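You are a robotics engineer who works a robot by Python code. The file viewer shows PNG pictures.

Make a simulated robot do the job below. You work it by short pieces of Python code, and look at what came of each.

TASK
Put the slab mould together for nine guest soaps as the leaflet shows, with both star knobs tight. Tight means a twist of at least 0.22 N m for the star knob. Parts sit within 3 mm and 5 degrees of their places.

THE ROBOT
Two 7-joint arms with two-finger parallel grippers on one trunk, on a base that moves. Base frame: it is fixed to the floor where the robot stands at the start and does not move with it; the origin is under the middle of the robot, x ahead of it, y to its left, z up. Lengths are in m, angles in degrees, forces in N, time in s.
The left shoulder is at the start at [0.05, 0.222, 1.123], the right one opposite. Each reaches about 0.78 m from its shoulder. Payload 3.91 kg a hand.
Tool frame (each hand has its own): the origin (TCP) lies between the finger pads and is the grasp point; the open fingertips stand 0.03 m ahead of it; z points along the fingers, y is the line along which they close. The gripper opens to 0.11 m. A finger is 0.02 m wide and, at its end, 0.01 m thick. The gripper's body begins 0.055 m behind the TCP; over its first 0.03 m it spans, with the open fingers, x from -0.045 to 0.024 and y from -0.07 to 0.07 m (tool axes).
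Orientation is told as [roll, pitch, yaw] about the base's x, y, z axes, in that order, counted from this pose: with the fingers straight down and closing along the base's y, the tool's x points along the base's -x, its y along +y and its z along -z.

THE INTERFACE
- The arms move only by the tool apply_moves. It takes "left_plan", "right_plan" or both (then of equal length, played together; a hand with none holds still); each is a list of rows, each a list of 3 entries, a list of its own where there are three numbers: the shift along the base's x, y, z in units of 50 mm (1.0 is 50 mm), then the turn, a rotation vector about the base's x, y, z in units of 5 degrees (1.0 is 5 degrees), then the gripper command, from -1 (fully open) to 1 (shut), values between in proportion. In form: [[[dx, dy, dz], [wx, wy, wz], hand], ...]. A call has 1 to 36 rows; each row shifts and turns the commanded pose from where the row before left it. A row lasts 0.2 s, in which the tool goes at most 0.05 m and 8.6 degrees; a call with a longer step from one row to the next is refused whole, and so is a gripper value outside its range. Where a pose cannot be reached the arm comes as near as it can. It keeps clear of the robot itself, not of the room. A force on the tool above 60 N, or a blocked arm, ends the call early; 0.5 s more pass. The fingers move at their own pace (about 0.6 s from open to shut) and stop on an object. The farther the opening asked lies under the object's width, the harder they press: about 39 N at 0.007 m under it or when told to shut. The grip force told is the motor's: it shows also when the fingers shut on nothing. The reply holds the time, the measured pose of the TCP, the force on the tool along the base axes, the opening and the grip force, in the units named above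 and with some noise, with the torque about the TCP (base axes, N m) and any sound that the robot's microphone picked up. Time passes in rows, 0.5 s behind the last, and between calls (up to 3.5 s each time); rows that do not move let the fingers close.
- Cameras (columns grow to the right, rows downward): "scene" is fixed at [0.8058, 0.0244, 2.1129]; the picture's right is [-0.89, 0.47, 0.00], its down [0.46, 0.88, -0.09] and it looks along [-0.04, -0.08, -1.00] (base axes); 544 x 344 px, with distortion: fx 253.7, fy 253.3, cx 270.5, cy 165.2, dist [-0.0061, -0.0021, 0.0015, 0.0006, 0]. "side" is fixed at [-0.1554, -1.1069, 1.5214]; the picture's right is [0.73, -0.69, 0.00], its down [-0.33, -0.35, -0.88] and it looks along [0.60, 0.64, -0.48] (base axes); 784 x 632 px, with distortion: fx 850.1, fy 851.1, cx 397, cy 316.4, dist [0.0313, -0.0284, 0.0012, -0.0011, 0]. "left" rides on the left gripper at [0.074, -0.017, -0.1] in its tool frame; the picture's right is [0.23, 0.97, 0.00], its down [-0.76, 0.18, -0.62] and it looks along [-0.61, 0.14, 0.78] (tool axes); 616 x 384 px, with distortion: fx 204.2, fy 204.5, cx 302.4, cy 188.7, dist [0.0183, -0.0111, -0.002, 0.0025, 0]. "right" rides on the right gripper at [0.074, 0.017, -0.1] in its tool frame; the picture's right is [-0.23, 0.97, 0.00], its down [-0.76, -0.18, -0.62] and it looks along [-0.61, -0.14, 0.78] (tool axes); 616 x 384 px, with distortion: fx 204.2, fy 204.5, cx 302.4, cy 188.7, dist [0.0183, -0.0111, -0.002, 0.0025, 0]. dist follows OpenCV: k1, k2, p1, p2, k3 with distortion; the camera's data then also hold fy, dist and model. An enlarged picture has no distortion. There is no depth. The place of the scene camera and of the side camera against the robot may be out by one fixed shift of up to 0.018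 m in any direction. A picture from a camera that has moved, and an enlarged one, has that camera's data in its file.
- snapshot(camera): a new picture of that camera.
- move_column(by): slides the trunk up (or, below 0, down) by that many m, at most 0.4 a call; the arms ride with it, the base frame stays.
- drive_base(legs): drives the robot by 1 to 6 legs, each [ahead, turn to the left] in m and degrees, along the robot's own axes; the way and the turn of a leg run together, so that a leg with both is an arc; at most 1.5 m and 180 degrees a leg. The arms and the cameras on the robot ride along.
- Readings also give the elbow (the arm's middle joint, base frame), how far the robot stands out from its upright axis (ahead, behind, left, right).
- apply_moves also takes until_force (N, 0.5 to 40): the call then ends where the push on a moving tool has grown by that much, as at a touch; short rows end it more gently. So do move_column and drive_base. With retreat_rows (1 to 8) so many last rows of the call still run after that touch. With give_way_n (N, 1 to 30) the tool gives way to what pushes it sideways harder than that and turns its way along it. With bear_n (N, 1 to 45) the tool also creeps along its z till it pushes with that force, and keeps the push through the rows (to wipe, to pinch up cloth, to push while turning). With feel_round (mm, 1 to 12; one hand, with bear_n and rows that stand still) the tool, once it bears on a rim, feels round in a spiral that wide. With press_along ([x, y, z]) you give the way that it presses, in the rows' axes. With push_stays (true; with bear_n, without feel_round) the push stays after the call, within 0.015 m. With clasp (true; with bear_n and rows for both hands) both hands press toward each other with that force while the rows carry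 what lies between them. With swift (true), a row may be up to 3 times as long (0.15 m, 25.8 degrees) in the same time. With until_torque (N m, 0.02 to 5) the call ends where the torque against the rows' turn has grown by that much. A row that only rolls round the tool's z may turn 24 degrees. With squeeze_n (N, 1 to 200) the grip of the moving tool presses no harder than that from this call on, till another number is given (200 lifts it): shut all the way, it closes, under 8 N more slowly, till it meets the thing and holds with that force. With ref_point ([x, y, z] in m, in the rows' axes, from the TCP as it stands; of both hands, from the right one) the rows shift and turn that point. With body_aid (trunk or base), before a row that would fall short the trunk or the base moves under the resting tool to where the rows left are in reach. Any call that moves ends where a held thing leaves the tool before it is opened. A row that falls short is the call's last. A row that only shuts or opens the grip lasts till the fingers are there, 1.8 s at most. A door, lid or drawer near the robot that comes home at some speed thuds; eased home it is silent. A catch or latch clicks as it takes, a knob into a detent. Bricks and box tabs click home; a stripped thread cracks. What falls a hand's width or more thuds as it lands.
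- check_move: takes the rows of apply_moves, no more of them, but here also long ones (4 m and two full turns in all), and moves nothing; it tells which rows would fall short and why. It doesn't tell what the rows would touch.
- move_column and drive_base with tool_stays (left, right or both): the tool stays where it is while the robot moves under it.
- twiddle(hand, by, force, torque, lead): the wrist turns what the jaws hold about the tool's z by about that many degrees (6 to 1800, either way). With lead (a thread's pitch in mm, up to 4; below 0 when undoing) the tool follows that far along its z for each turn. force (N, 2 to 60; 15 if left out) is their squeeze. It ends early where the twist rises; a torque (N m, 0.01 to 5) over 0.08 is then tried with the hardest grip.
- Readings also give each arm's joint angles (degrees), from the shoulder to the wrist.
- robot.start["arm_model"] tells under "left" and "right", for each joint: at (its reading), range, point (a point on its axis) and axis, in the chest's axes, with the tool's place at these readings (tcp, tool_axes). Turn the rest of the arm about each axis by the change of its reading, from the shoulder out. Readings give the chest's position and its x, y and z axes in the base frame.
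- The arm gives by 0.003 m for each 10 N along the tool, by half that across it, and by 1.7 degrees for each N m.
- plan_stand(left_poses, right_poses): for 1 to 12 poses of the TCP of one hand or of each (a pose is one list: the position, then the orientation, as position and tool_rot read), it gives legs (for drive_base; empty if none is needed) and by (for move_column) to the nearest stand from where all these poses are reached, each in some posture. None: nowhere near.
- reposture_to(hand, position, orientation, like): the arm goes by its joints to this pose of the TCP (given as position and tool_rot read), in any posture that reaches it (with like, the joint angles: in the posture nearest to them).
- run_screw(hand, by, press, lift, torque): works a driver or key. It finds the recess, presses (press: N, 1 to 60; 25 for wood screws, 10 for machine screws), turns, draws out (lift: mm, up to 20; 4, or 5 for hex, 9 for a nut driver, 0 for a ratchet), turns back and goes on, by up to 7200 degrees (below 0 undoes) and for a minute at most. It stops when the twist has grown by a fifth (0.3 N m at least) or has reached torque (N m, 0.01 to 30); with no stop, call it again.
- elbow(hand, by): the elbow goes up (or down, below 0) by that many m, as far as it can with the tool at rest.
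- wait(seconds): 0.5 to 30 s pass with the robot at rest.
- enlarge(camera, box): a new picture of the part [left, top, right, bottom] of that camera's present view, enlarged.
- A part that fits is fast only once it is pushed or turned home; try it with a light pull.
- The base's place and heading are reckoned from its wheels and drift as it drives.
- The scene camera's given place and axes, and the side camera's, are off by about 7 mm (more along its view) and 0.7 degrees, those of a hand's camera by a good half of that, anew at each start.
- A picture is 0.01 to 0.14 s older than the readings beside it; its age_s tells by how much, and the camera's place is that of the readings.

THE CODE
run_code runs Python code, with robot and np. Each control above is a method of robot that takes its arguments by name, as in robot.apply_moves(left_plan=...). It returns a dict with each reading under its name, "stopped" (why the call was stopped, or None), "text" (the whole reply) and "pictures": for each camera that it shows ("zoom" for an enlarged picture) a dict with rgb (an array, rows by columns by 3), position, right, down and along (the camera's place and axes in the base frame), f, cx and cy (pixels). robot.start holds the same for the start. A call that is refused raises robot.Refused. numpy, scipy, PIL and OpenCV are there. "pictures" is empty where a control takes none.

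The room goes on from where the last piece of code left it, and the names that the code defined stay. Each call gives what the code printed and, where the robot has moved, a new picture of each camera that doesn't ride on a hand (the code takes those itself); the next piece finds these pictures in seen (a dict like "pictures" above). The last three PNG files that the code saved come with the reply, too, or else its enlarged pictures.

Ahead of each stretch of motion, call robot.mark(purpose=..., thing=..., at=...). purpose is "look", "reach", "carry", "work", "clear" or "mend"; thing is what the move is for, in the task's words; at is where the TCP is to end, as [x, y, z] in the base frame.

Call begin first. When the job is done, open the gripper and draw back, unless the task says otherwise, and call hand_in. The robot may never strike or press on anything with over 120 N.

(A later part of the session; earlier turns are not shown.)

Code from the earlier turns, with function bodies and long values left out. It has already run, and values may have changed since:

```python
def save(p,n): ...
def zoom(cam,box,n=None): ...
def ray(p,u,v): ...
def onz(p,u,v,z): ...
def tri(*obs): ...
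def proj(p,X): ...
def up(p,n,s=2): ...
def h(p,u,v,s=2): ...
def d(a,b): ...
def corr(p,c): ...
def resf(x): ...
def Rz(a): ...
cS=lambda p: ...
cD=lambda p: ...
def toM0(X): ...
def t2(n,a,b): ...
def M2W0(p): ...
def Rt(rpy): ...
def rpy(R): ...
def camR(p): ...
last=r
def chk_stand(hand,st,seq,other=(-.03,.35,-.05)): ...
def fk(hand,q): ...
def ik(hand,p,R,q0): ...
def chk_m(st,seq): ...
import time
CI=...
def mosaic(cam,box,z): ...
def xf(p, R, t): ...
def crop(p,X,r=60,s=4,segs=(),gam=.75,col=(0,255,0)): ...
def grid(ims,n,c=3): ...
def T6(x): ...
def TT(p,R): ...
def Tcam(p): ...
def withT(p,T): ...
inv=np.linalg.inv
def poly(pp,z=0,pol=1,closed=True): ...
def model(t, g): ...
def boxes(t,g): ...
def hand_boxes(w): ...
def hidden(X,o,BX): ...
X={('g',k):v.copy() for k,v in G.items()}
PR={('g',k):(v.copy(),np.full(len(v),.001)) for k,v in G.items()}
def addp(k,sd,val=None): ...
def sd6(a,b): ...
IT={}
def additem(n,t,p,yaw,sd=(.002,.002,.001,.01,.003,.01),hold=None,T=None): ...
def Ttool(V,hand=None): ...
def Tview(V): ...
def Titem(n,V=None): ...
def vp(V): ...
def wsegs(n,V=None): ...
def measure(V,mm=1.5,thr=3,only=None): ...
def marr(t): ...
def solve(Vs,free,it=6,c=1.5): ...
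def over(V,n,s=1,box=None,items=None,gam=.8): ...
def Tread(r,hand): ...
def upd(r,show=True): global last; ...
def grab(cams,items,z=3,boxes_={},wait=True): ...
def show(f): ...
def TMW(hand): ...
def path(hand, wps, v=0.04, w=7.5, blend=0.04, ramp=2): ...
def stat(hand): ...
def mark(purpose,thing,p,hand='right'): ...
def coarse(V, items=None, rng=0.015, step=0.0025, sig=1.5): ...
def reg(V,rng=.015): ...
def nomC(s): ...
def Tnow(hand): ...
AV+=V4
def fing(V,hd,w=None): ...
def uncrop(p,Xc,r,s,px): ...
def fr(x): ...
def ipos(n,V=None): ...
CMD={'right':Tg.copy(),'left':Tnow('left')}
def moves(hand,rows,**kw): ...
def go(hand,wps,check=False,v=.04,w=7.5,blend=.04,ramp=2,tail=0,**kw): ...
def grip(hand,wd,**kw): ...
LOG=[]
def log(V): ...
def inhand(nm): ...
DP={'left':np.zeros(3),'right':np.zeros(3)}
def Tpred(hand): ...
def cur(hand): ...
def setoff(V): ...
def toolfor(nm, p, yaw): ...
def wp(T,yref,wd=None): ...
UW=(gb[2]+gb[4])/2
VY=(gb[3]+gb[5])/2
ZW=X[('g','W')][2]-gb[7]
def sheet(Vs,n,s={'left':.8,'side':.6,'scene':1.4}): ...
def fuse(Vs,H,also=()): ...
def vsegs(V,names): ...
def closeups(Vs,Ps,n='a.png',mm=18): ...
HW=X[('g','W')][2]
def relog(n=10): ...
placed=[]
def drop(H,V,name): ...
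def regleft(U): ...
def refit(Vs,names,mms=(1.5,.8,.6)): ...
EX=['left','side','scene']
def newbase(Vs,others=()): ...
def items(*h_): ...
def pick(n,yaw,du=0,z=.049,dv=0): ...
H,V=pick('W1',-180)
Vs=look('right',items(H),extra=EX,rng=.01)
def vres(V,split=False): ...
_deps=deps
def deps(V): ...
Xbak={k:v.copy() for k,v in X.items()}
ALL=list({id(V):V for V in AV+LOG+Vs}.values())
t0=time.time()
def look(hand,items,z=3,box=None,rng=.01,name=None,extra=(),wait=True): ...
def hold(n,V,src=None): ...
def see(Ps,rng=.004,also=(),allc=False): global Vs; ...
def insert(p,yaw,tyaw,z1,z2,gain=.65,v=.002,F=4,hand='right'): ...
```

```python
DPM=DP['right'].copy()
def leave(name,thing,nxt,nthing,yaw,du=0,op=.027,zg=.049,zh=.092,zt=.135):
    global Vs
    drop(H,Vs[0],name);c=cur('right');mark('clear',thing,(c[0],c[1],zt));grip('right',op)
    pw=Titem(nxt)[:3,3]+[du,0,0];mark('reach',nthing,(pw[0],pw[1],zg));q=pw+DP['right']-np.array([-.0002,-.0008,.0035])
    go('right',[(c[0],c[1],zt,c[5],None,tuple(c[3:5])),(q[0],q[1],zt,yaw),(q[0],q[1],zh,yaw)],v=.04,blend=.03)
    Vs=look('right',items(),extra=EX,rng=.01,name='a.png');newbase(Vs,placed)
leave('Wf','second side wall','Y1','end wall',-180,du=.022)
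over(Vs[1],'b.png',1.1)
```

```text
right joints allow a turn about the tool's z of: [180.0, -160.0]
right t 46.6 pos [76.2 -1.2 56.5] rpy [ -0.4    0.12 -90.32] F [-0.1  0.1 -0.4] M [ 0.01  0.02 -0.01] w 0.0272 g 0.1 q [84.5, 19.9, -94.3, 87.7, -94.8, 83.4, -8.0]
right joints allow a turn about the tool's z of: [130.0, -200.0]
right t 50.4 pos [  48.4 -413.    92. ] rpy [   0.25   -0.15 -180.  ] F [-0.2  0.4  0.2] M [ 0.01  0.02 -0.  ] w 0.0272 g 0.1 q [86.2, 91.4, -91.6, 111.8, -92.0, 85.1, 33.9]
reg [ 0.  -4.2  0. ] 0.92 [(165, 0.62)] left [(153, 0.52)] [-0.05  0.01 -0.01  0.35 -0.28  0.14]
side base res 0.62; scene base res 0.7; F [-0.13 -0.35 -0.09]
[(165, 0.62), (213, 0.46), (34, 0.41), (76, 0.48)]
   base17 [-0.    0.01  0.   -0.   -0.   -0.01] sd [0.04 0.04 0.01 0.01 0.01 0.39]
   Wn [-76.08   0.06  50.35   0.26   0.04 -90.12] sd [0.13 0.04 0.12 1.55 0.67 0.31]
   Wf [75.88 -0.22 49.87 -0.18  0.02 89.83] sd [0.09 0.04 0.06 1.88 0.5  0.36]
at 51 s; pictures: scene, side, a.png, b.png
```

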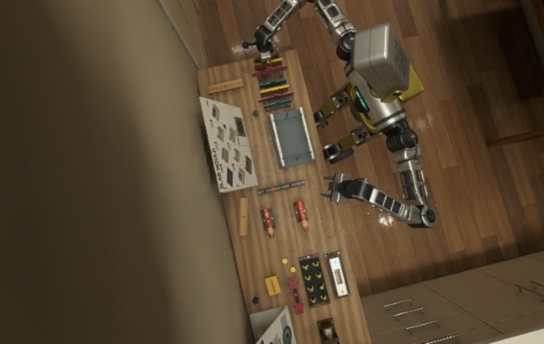

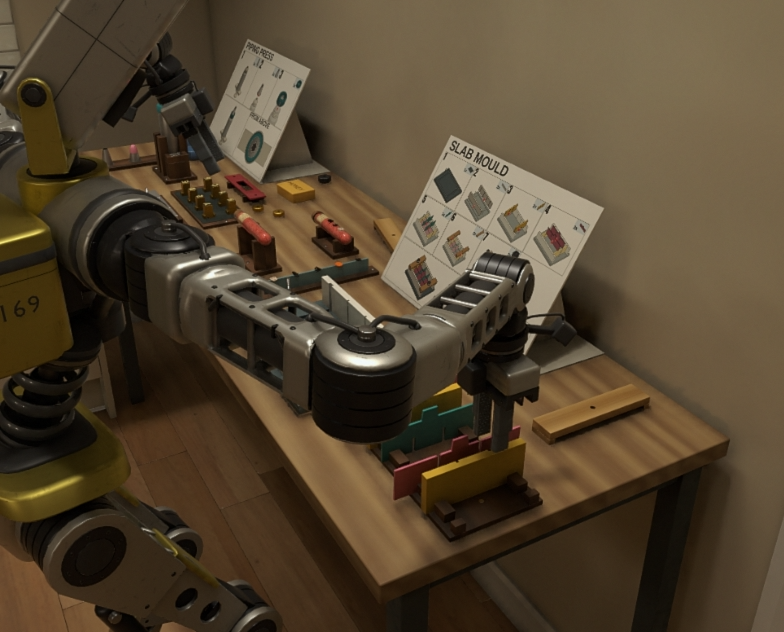

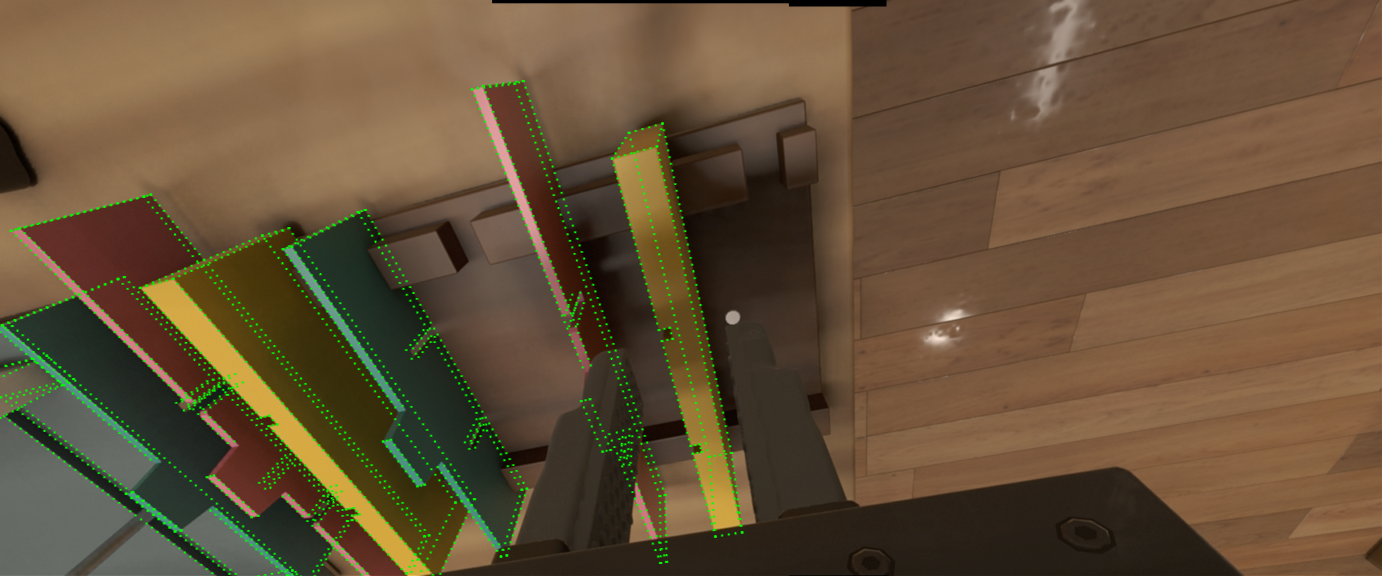

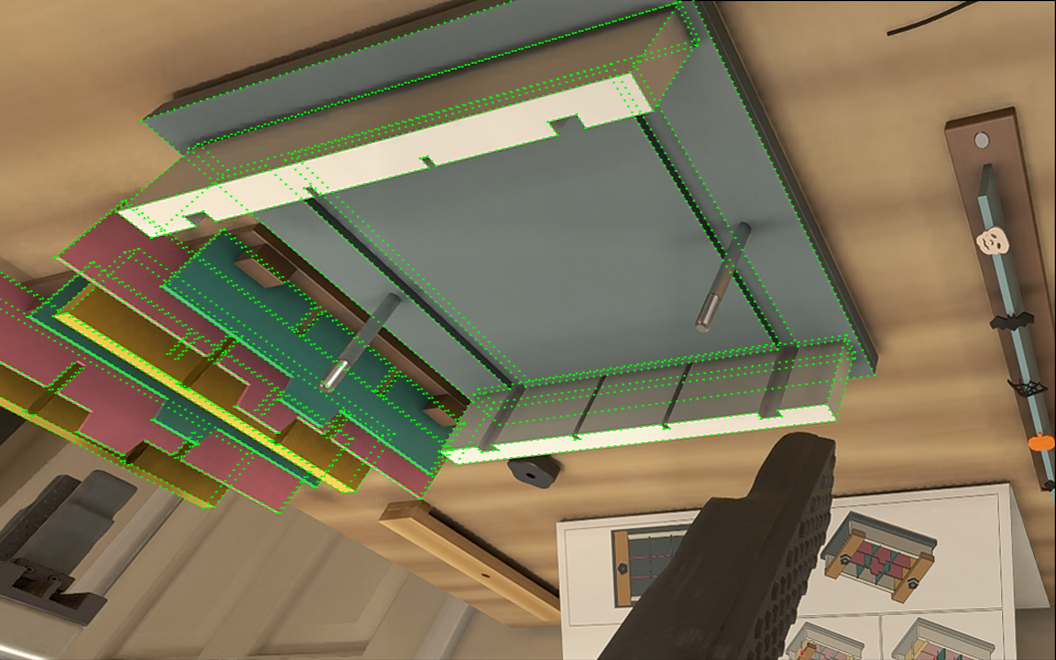

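```python
H,V=pick('Y1',-180,du=.022)
assert .009<last['right_gripper_width']<.014
def slot(n,a):
    g=X[('g',IT[n][0])];return (Titem(n)@[a,g[1],0,1])[:3]
def between(A,B_):
    m=(A+B_)/2;return m,np.degrees(np.arctan2(*(B_-A)[[1,0]])),np.linalg.norm((B_-A)[:2])
tgt,ty,gap=between(slot('Wf',VY),slot('Wn',-VY));print(tgt,ty,gap)
mark('carry','end wall',toolfor(H,[*tgt[:2],ZW],ty)[:3,3])
def carry(tyaw,zb,Hh,zt=.17):
    c=cur('right');T=toolfor(H,[*tgt[:2],Hh+zb],ty);T[:3,3]+=DP['right']-DPM
    go('right',[(c[0],c[1],zt,c[5],None,tuple(c[3:5])),(*T[:2,3],zt,tyaw),wp(T,tyaw)],v=.035)
carry(0,.082,HW)
see([(-.072,VY,.055),(.072,VY,.055)],rng=.01,allc=True);over(Vs[0],'b.png',.8)
```

```text
right joints allow a turn about the tool's z of: [130.0, -200.0]
right t 52.0 pos [  50.  -408.6   49. ] rpy [   0.   -0. -180.] F [-0.6 -0.6  1. ] M [-0.    0.01 -0.03] w 0.0272 g 0.2 q [81.3, 90.3, -95.0, 110.6, -95.4, 76.9, 34.4]
reg [0.  0.8 0. ] 0.94 [(102, 0.68)] F [-0.11  0.06 -0.23]
[  50.5 -409.6   48.3] [   0.01    0.02 -179.91] cmd [-0.2 -2.5  1.8] [ 0.24  0.54 -0.15] read [-1.3 -1.3  2.4] [0.47 0.58 0.1 ] cam [-0.4 -0.4  2.5] [0.35 0.54 0.13]
right joints allow a turn about the tool's z of: [130.0, -200.0]
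right t 53.2 pos [  50.5 -408.6   48.3] rpy [   0.   -0. -180.] F [ 0.1 -0.4  0.6] M [0.01 0.   0.05] w 0.0115 g 38.7 q [81.2, 90.1, -95.0, 110.7, -95.4, 77.0, 34.6]
reg [-0.   0.3 -1. ] 0.94 [(90, 0.69)] F [ 0.33 -0.37  0.21]
[  50.7 -408.8   48.4] [   0.03   -0.01 -179.9 ] cmd [ 0.  -2.6  1.9] [ 0.21  0.54 -0.05] read [-0.7 -1.7  2.6] [0.44 0.5  0.01] cam [-1.3 -0.7  1.8] [ 0.31  0.44 -0.02]
held [(105, 0.62)] [  28.07 -408.43   42.71   -0.66   -0.03    0.02] in tool [ 22.62  -0.37  -5.69  -0.63  -0.03 179.92]
[0.0002 0.0982 0.0501] 179.8990177851094 0.14018615957405545
right joints allow a turn about the tool's z of: [250.0, -90.0]
right t 60.1 pos [-20.7 101.2 141.5] rpy [-0.22  1.05 -0.02] F [ 0.7  0.2 -0.9] M [-0.02 -0.   -0.  ] w 0.0115 g 39.0 q [91.8, 1.9, -87.9, 87.7, -87.9, 92.2, -80.4]
reg [0.  3.3 0. ] 0.94 [(160, 0.66)] left [(127, 0.49)] [-0.03  0.04 -0.    0.21 -0.25  0.  ]
side base res 0.65; scene base res 0.63; F [ 0.22  0.01 -0.96]
fuse [(174, 0.73), (140, 0.54), (42, 0.67), (21, 0.46)] [  1.65  97.39 135.33  -0.04   0.   179.4 ] sd [0.04 0.04 0.08 0.24 0.34 0.13] in tool [ 22.65  -0.57  -5.86  -0.25   0.03 179.77]
  held edges [('right', 14, np.float64(0.77)), ('left', 13, np.float64(0.81)), ('side', 8, np.float64(0.7)), ('scene', 7, np.float64(0.36))]
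[-21.   98.1 141.2] [-0.22  0.03 -0.36] cmd [-0.3 -5.7  1.6] [ 0.2  -0.48 -0.39] read [-0.7 -4.   3.7] [-0.15 -0.37  0.04] cam [-1.8 -4.1  3.2] [-0.09 -0.23 -0.03]
at 61 s; pictures: scene, side, a.png, b.png
```

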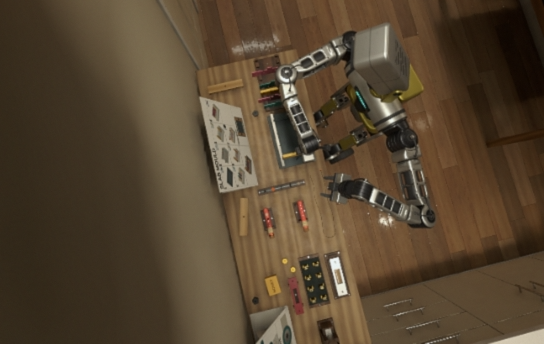

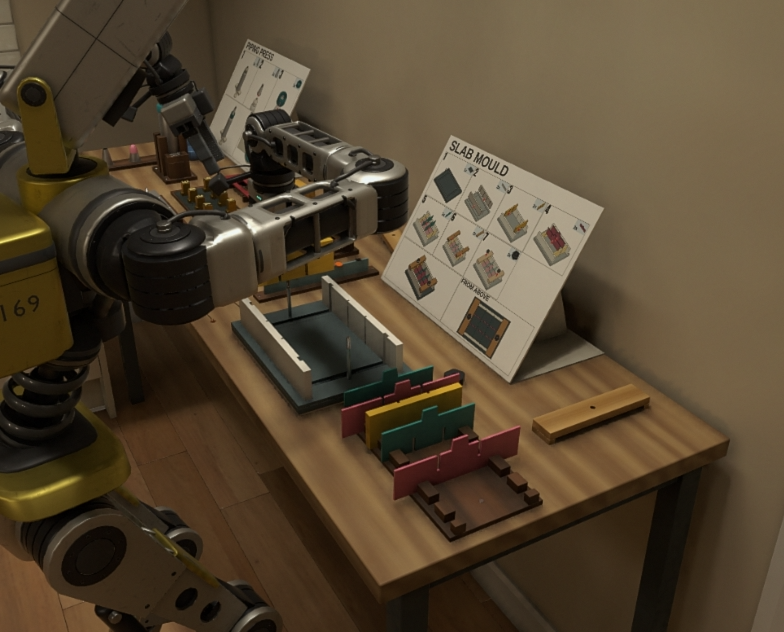

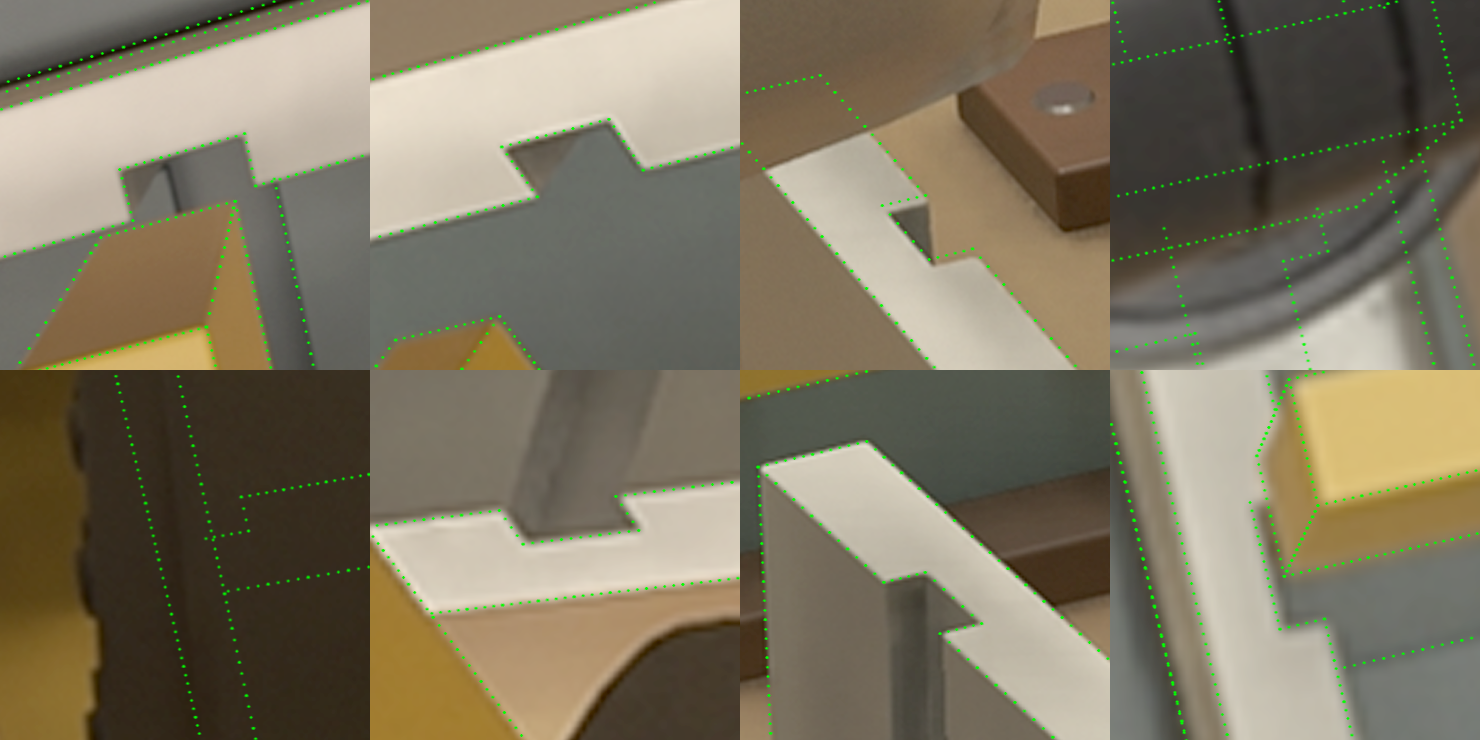

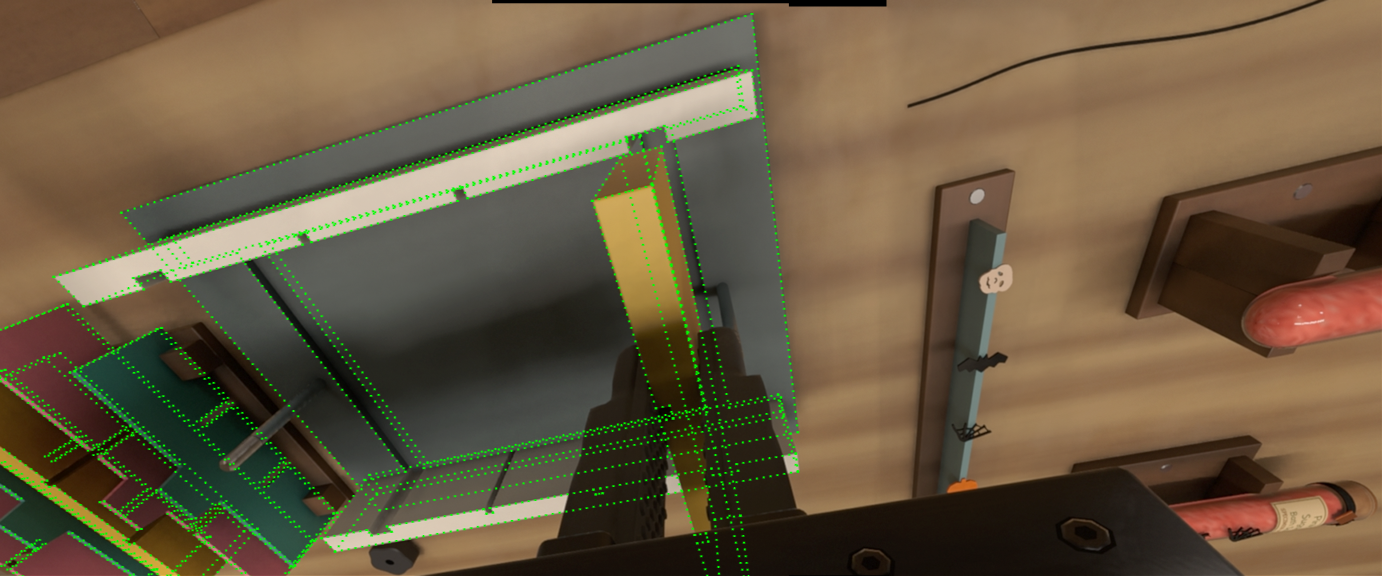

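```python
def approach(tyaw,Hh,zb,mid=.012):
    go('right',[wp(toolfor(H,[*tgt[:2],Hh+zb+mid],ty),tyaw),wp(toolfor(H,[*tgt[:2],Hh+zb],ty),tyaw)],v=.008,ramp=1,blend=.004)
def ends(pairs):
    g=X[('g',IT[H][0])];T=Titem(H,Vs[0])
    for n,a in pairs:
        S=slot(n,a);E=min(((T@[s*(g[0]-.003),0,-g[2],1])[:3] for s in(1,-1)),key=lambda e:np.linalg.norm(e-S));print('  end at',n,((E-S)*1000).round(2))
    print('  bottom centre - target',(((T@[0,0,-g[2],1])[:3]-tgt)*1000).round(2))
approach(0,HW,.0522)
see([(-.072,VY,.052),(.072,VY,.052)],allc=True,also=['Wn','Wf'])
tgt,ty,gap=between(slot('Wf',VY),slot('Wn',-VY));print(tgt,ty,gap);ends([('Wf',VY),('Wn',-VY)])
```

```text
right joints allow a turn about the tool's z of: [250.0, -90.0]
right t 62.0 pos [-22.5  98.8 113.2] rpy [-0.26  0.03  0.13] F [-0.3 -0.9 -0.8] M [0.01 0.01 0.01] w 0.0115 g 39.1 q [89.3, 1.6, -90.2, 87.7, -90.3, 89.7, -80.5]
reg [-0.  -1.  -1.3] 0.94 [(119, 0.87)] left [(78, 0.42)] [-0.05  0.05  0.02  0.35 -0.21  0.06]
side base res 0.66; scene base res 0.81; F [-0.29  0.25 -0.92]
fuse [(133, 0.87), (138, 0.36), (113, 0.38), (48, 0.69)] [  0.05  99.53 108.15   0.    -0.04 179.95] sd [0.04 0.05 0.1  0.34 0.43 0.16] in tool [ 22.58  -0.45  -5.7   -0.21   0.02 179.84]
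  held edges [('right', 14, np.float64(0.61)), ('left', 15, np.float64(0.56)), ('side', 9, np.float64(0.25)), ('scene', 9, np.float64(0.64))]
   Wn [-75.87  -0.41  49.74   0.03  -0.01 -90.15]
   Wf [75.93 -0.2  49.79 -0.03 -0.03 89.85]
[-22.5 100.  113.9] [-0.21  0.06  0.11] cmd [-0.4 -4.6  2.3] [ 0.25 -0.45 -0.41] read [ 0.  -3.6  4.5] [-0.24 -0.24  0.02] cam [-1.  -3.2  1.7] [-0.13 -0.24 -0.07]
[0.0003 0.098  0.0498] -179.8997201792842 0.13993142079266765
  end at Wf [0.59 1.32 2.98]
  end at Wn [-1.16  1.69  3.17]
  bottom centre - target [-0.28  1.5   3.07]
at 63 s; pictures: scene, side, a.png
```

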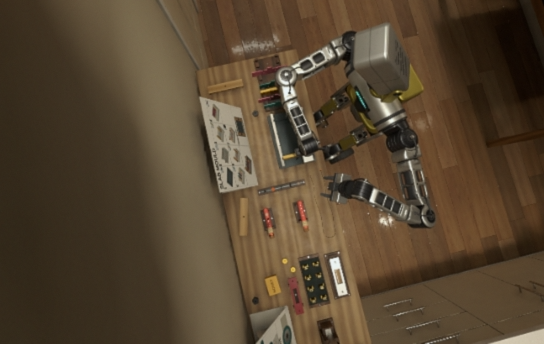

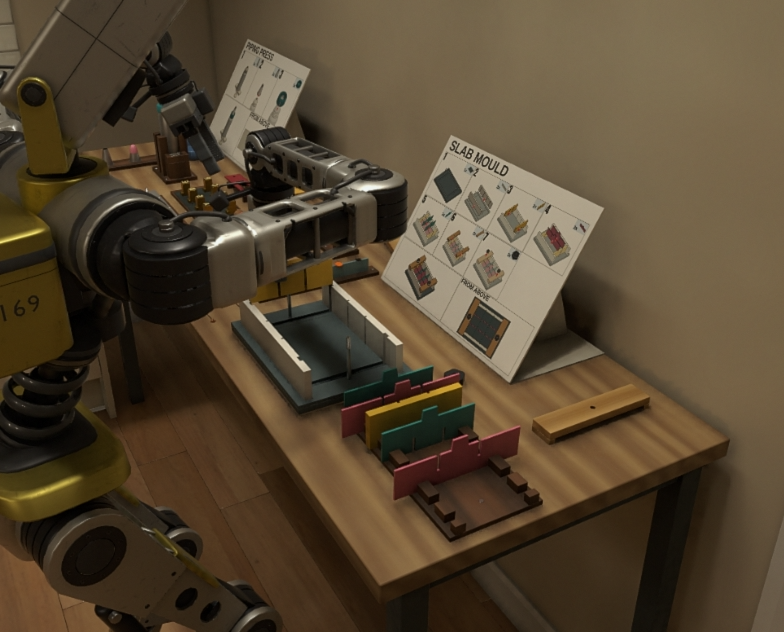

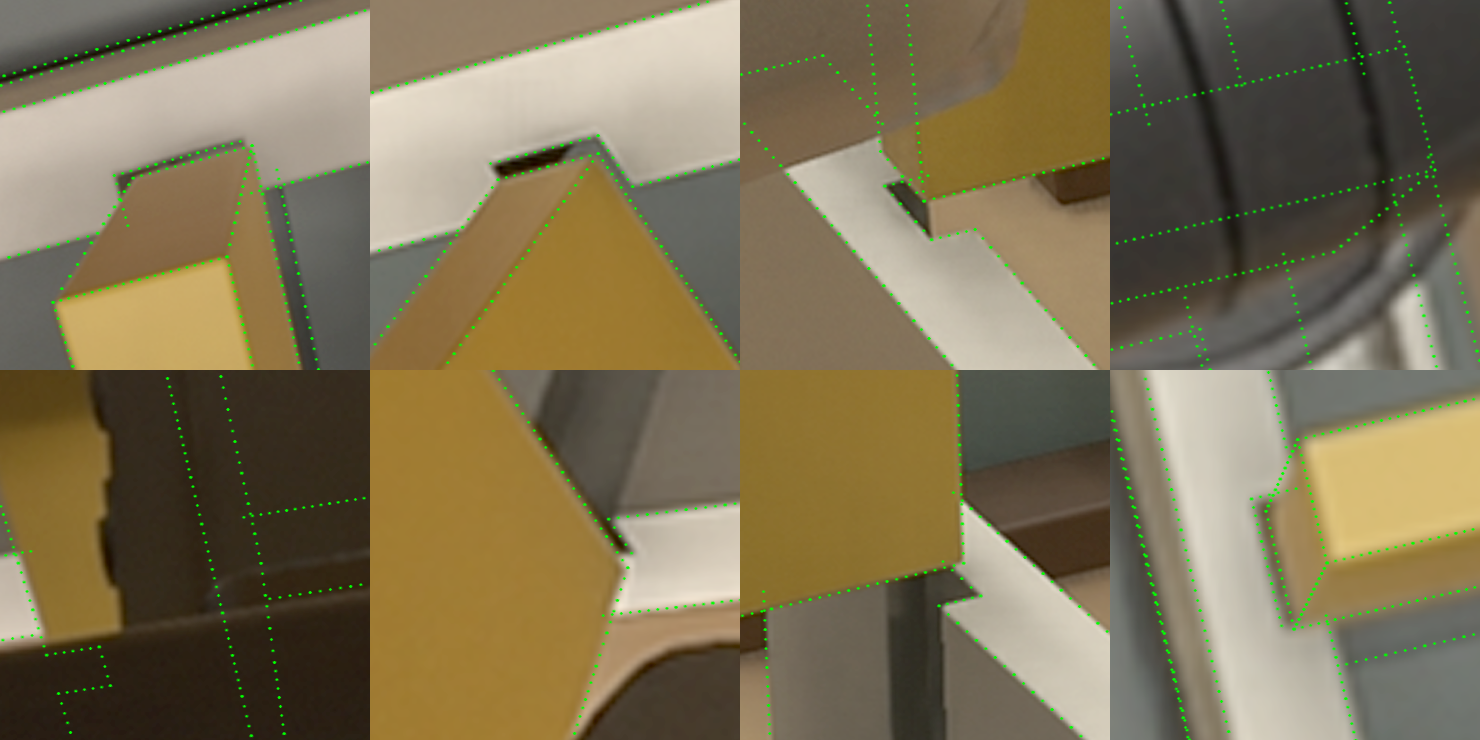

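```python
HY=X[('g','Y')][2]
insert(tgt,ty,0,HY+tgt[2]+.001,None,gain=.8,F=None)
see([(-.072,VY,.052),(.072,VY,.052)],allc=True);ends([('Wf',VY),('Wn',-VY)])
```

```text
right joints allow a turn about the tool's z of: [250.0, -90.0]
right t 63.4 pos [-22.3  98.7 111.8] rpy [-0.21  0.03  0.23] F [ 1.2  0.3 -0.9] M [-0.01  0.03  0.02] w 0.0115 g 38.8 q [89.2, 1.7, -90.4, 87.7, -90.3, 89.8, -81.0]
reg [-0.   1.  -0.7] 0.95 [(118, 0.84)] left [(81, 0.42)] [-0.07  0.04  0.01  0.28 -0.15  0.05]
side base res 0.67; scene base res 0.76; F [-0.21  0.1  -0.83]
fuse [(133, 0.81), (96, 0.46), (42, 0.54), (25, 0.73)] [  -0.02   98.02  106.01    0.27   -0.1  -179.67] sd [0.03 0.04 0.09 0.31 0.4  0.14] in tool [ 22.56  -0.34  -5.39  -0.27   0.07 179.91]
  held edges [('right', 14, np.float64(0.87)), ('left', 15, np.float64(0.64)), ('side', 7, np.float64(0.17)), ('scene', 8, np.float64(0.64))]
[-22.6  98.2 111.5] [-0.54  0.17  0.43] cmd [-0.6 -5.   2. ] [-0.09 -0.32 -0.21] read [ 1.5 -2.9  3.9] [-0.06 -0.34  0.14] cam [-2.5 -2.9  2.8] [-0.23 -0.18  0.02]
  end at Wf [0.46 0.03 0.76]
  end at Wn [-1.29 -0.55  1.12]
  bottom centre - target [-0.41 -0.26  0.94]
at 64 s; pictures: scene, side, a.png
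```

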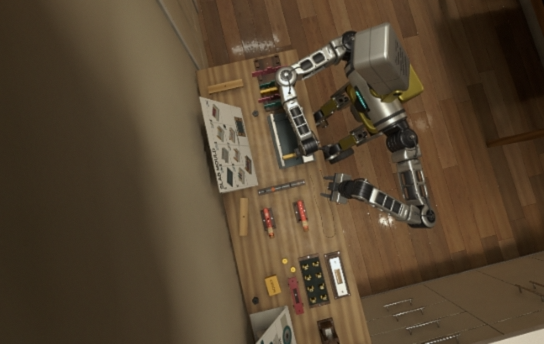

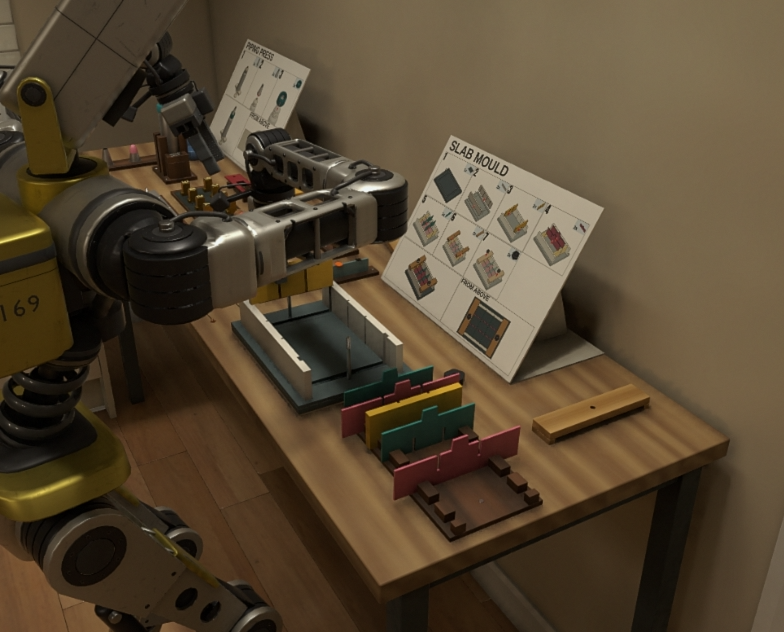

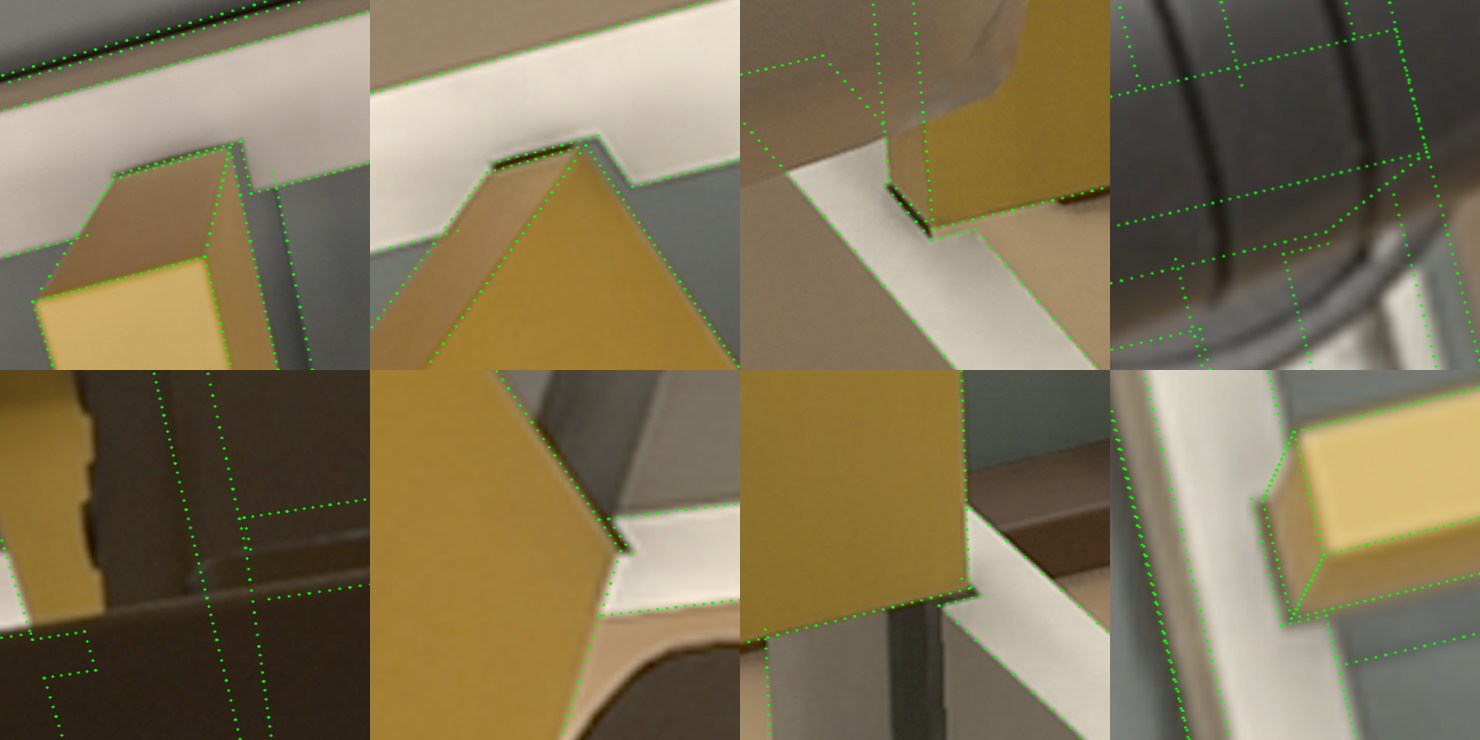

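```python
def slide(tyaw,Hh,z2,gain=.7,F=4,hand='right',v=.004):
    c=cur(hand);zc=Titem(H,Vs[0])[2,3];a=wp(toolfor(H,[*tgt[:2],zc],ty),tyaw);q=np.r_[a[:3],a[5],a[3]];g=c+gain*(q-c)
    rows,E=path(hand,[(g[0],g[1],g[2]-.0003,g[5],None,(g[3],g[4]))],ramp=0);left=zc-z2-.0003;Rw=TMW(hand)[:3,:3].T
    for s in [.0006,.0012,.002,.003]+[v]*30:
        s=min(s,left);left-=s
        if s>1e-5: rows.append([(Rw@[0,0,-s/.05]).tolist(),[0,0,0],1])
    c0=CMD[hand].copy();r=moves(hand,rows,until_force=F);stat(hand);return r
slide(0,HY,ZW-.001)
see([(-.072,VY,.052),(.072,VY,.052)],allc=True,rng=.006,also=['Wn','Wf']);ends([('Wf',VY),('Wn',-VY)])
```

```text
STOPPED: stopped in row 18 (right hand): the force on the tool changed by as much as was asked; the commanded pose now lies on the row's line, as far along as the tool got
right joints allow a turn about the tool's z of: [260.0, -90.0]
stopped in row 18 (right hand): the force on the tool changed by as much as was asked; the commanded pose now lies on the row's line, as far along as the tool got
right t 68.1 pos [-21.4  97.2  55.9] rpy [-0.16 -0.11  0.08] F [ 0.3 -0.4 -0.8] M [-0.04  0.03 -0.01] w 0.0115 g 39.1 q [84.2, 1.5, -94.8, 86.6, -95.1, 84.6, -81.2]
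reg [ 0.5 -1.  -3. ] 0.95 [(52, 0.82)] left [(97, 0.54)] [-0.19 -0.19  0.06  0.14 -0.06  0.03]
side base res 0.71; scene base res 0.76; F [ 0.1  -0.34 -0.99]
fuse [(61, 0.6), (143, 0.51), (113, 0.38), (49, 0.63)] [   0.54   98.44   53.23    0.05   -0.06 -179.79] sd [0.04 0.04 0.1  0.51 0.73 0.23] in tool [ 22.57  -0.26  -5.56  -0.08   0.04 179.96]
  held edges [('right', 7, np.float64(0.59)), ('left', 7, np.float64(0.56)), ('side', 11, np.float64(0.58)), ('scene', 7, np.float64(0.63))]
   Wn [-75.87   0.2   49.8    0.13  -0.   -90.08]
   Wf [75.97  0.01 49.87  0.09 -0.03 89.88]
[-22.   98.6  58.8] [-0.13  0.11  0.24] cmd [-1.2 -3.6  5. ] [-0.05 -0.1  -0.05] read [-1.2 -3.6  4.9] [-0.05 -0.1  -0.05] cam [-2.5 -2.8  3.9] [-0.12 -0.26  0.03]
  end at Wf [  1.08   0.3  -52.07]
  end at Wn [ -0.57  -0.37 -51.79]
  bottom centre - target [  0.18   0.37 -51.84]
at 69 s; pictures: scene, side, a.png
```

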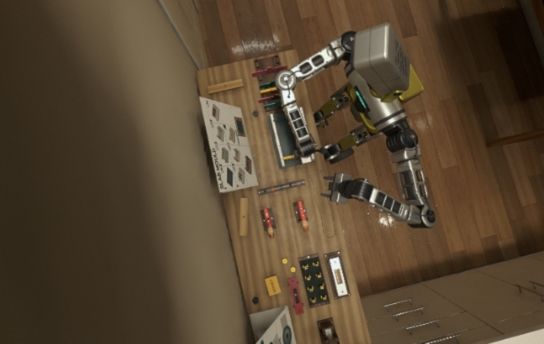

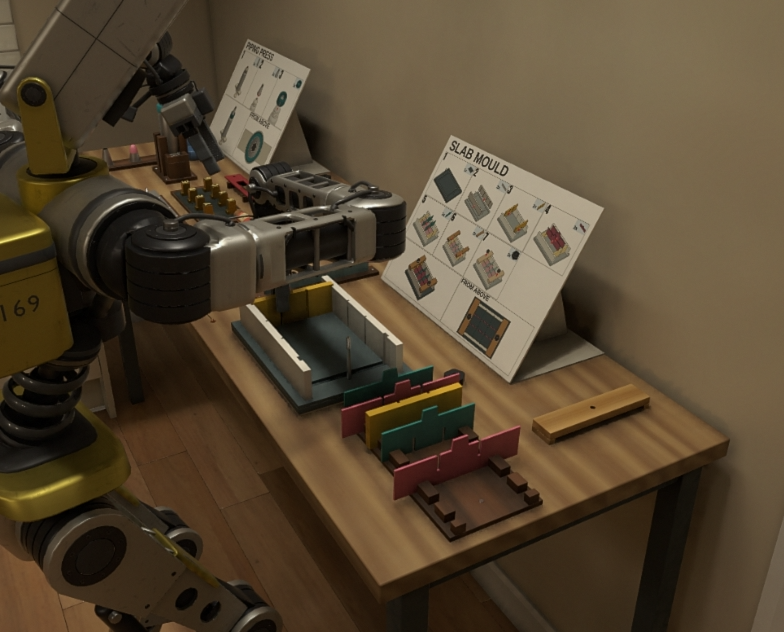

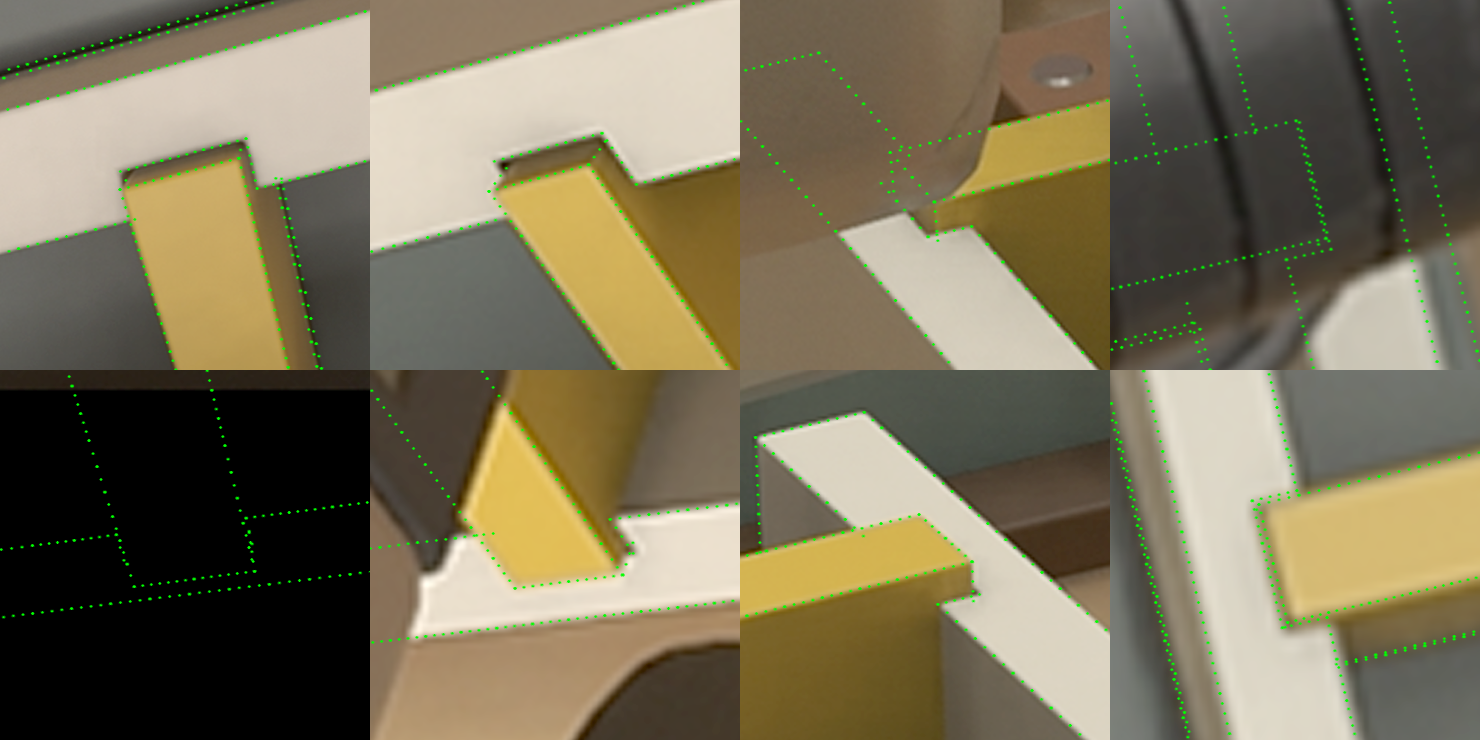

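```python
slide(0,HY,ZW-.001,gain=.3,F=5)
see([(-.072,VY,.052),(.072,VY,.052)],allc=True,rng=.004)
```

```text
right joints allow a turn about the tool's z of: [260.0, -90.0]
right t 69.8 pos [-22.1  98.5  54.1] rpy [-0.12  0.09  0.21] F [ 0.  -0.2  1.1] M [-0.04  0.09 -0.01] w 0.0115 g 39.0 q [83.8, 1.5, -95.1, 86.5, -95.5, 84.3, -81.3]
reg [-0.3 -0.  -1.3] 0.96 [(52, 0.5)] left [(93, 0.52)] [-0.1  -0.15  0.05  0.26  0.05  0.12]
side base res 0.75; scene base res 0.82; F [ 0.31 -0.14  2.64]
fuse [(59, 0.53), (98, 0.52), (43, 0.69), (22, 0.64)] [   0.6    98.42   49.72    0.07   -0.05 -179.75] sd [0.02 0.03 0.09 0.45 0.68 0.21] in tool [ 22.56  -0.25  -5.53  -0.02   0.07 179.96]
  held edges [('right', 7, np.float64(0.8)), ('left', 5, np.float64(0.84)), ('side', 11, np.float64(0.58)), ('scene', 6, np.float64(0.47))]
[-22.   98.6  55.3] [-0.1   0.12  0.29] cmd [-1.  -3.5  6.1] [-0.03 -0.07  0.03] read [-0.3 -4.9  4.6] [-0.12 -0.09  0.  ] cam [-1.3 -3.1  2.9] [-0.11 -0.16  0.05]
at 70 s; pictures: scene, side, a.png
```

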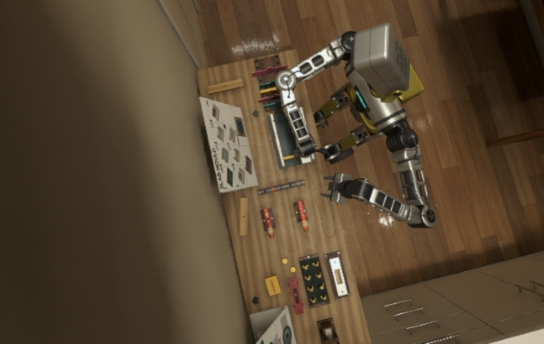

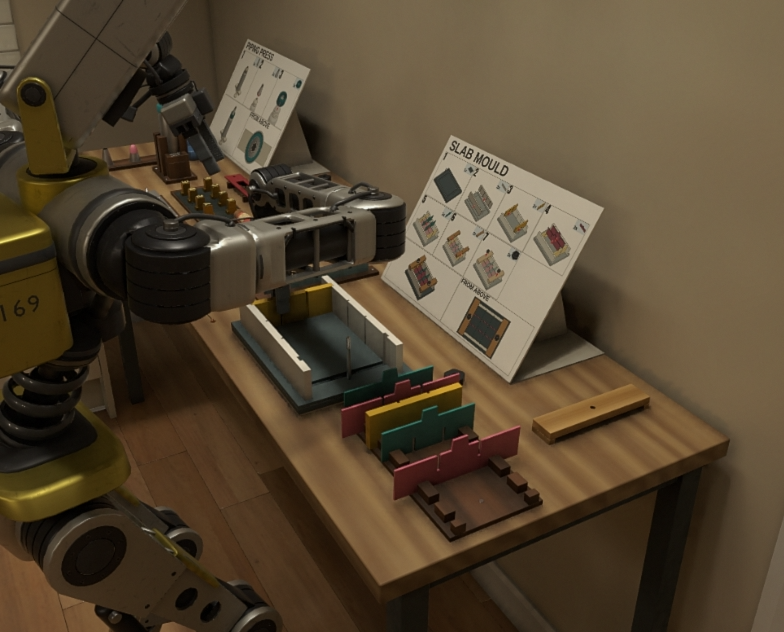

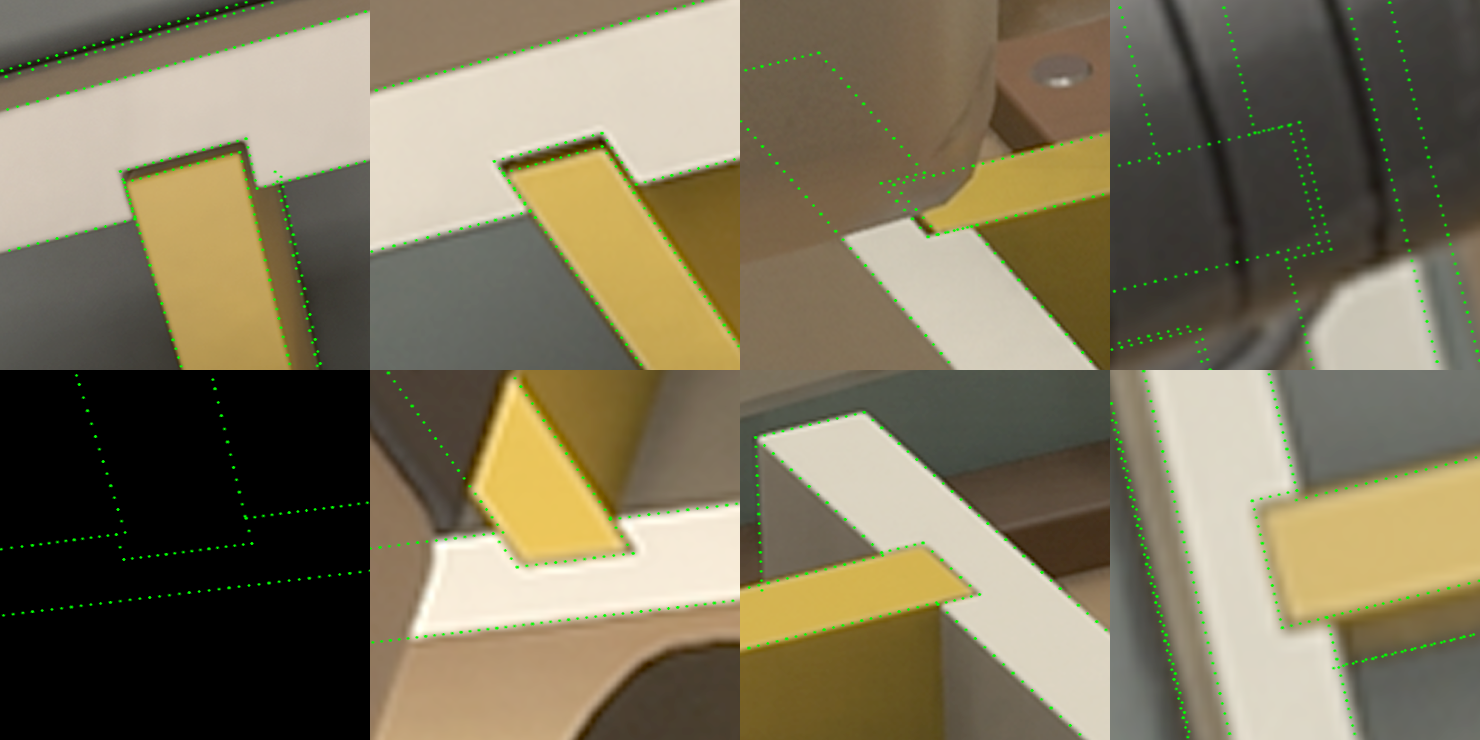

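```python
DP['right'][2]-=.001;DPM=np.array([-.0008,-.0038,.0025]);ZW=.0498
leave('Yl','end wall','Y2','second end wall',0,du=-.022,op=.025)
relog(1)
```

```text
right joints allow a turn about the tool's z of: [260.0, -90.0]
right t 70.9 pos [-22.   98.6  54.3] rpy [-0.1   0.12  0.29] F [ 0.1 -0.3  0.9] M [ 0.03  0.02 -0.01] w 0.0246 g 0.1 q [83.7, 1.4, -95.2, 86.4, -95.5, 84.2, -81.3]
right joints allow a turn about the tool's z of: [280.0, -60.0]
right t 74.2 pos [   5.1 -264.4   92. ] rpy [ 0. -0.  0.] F [ 0.3 -0.7 -0.2] M [ 0.01  0.01 -0.  ] w 0.0246 g 0.0 q [82.5, 75.3, -86.7, 128.9, -93.6, 88.1, -113.2]
reg [-0.8 -2.5  0.8] 0.89 [(136, 0.47)] left [(128, 0.52)] [-0.12 -0.06 -0.03  0.24 -0.21  0.06]
side base res 0.51; scene base res 0.52; F [-0.09 -0.1   0.15]
[(136, 0.45), (201, 0.43), (36, 0.54), (81, 0.6)]
   base25 [-0.01 -0.02  0.   -0.   -0.    0.  ] sd [0.03 0.03 0.01 0.01 0.01 0.35]
   Wn [-75.96   0.38  50.05   0.24   0.03 -90.06] sd [0.08 0.03 0.08 1.4  0.68 0.31]
   Wf [75.98  0.28 49.9   0.09  0.03 89.86] sd [0.07 0.05 0.08 2.71 0.65 0.42]
   Yl [   0.17   98.54   49.79    0.58    0.03 -179.78] sd [0.2  0.05 0.05 2.98 1.37 1.22]
[   5.9 -261.5   90.7] [-0.13  0.12  0.3 ] cmd [-0.2 -0.7  3.9] [-0.17  0.05  0.34] read [-0.5 -1.5  4.3] [-0.15 -0.09  0.01] cam [-1.4 -1.4  2.8] [-0.05 -0.25  0.09]
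at 75 s; pictures: scene, side, a.png
```

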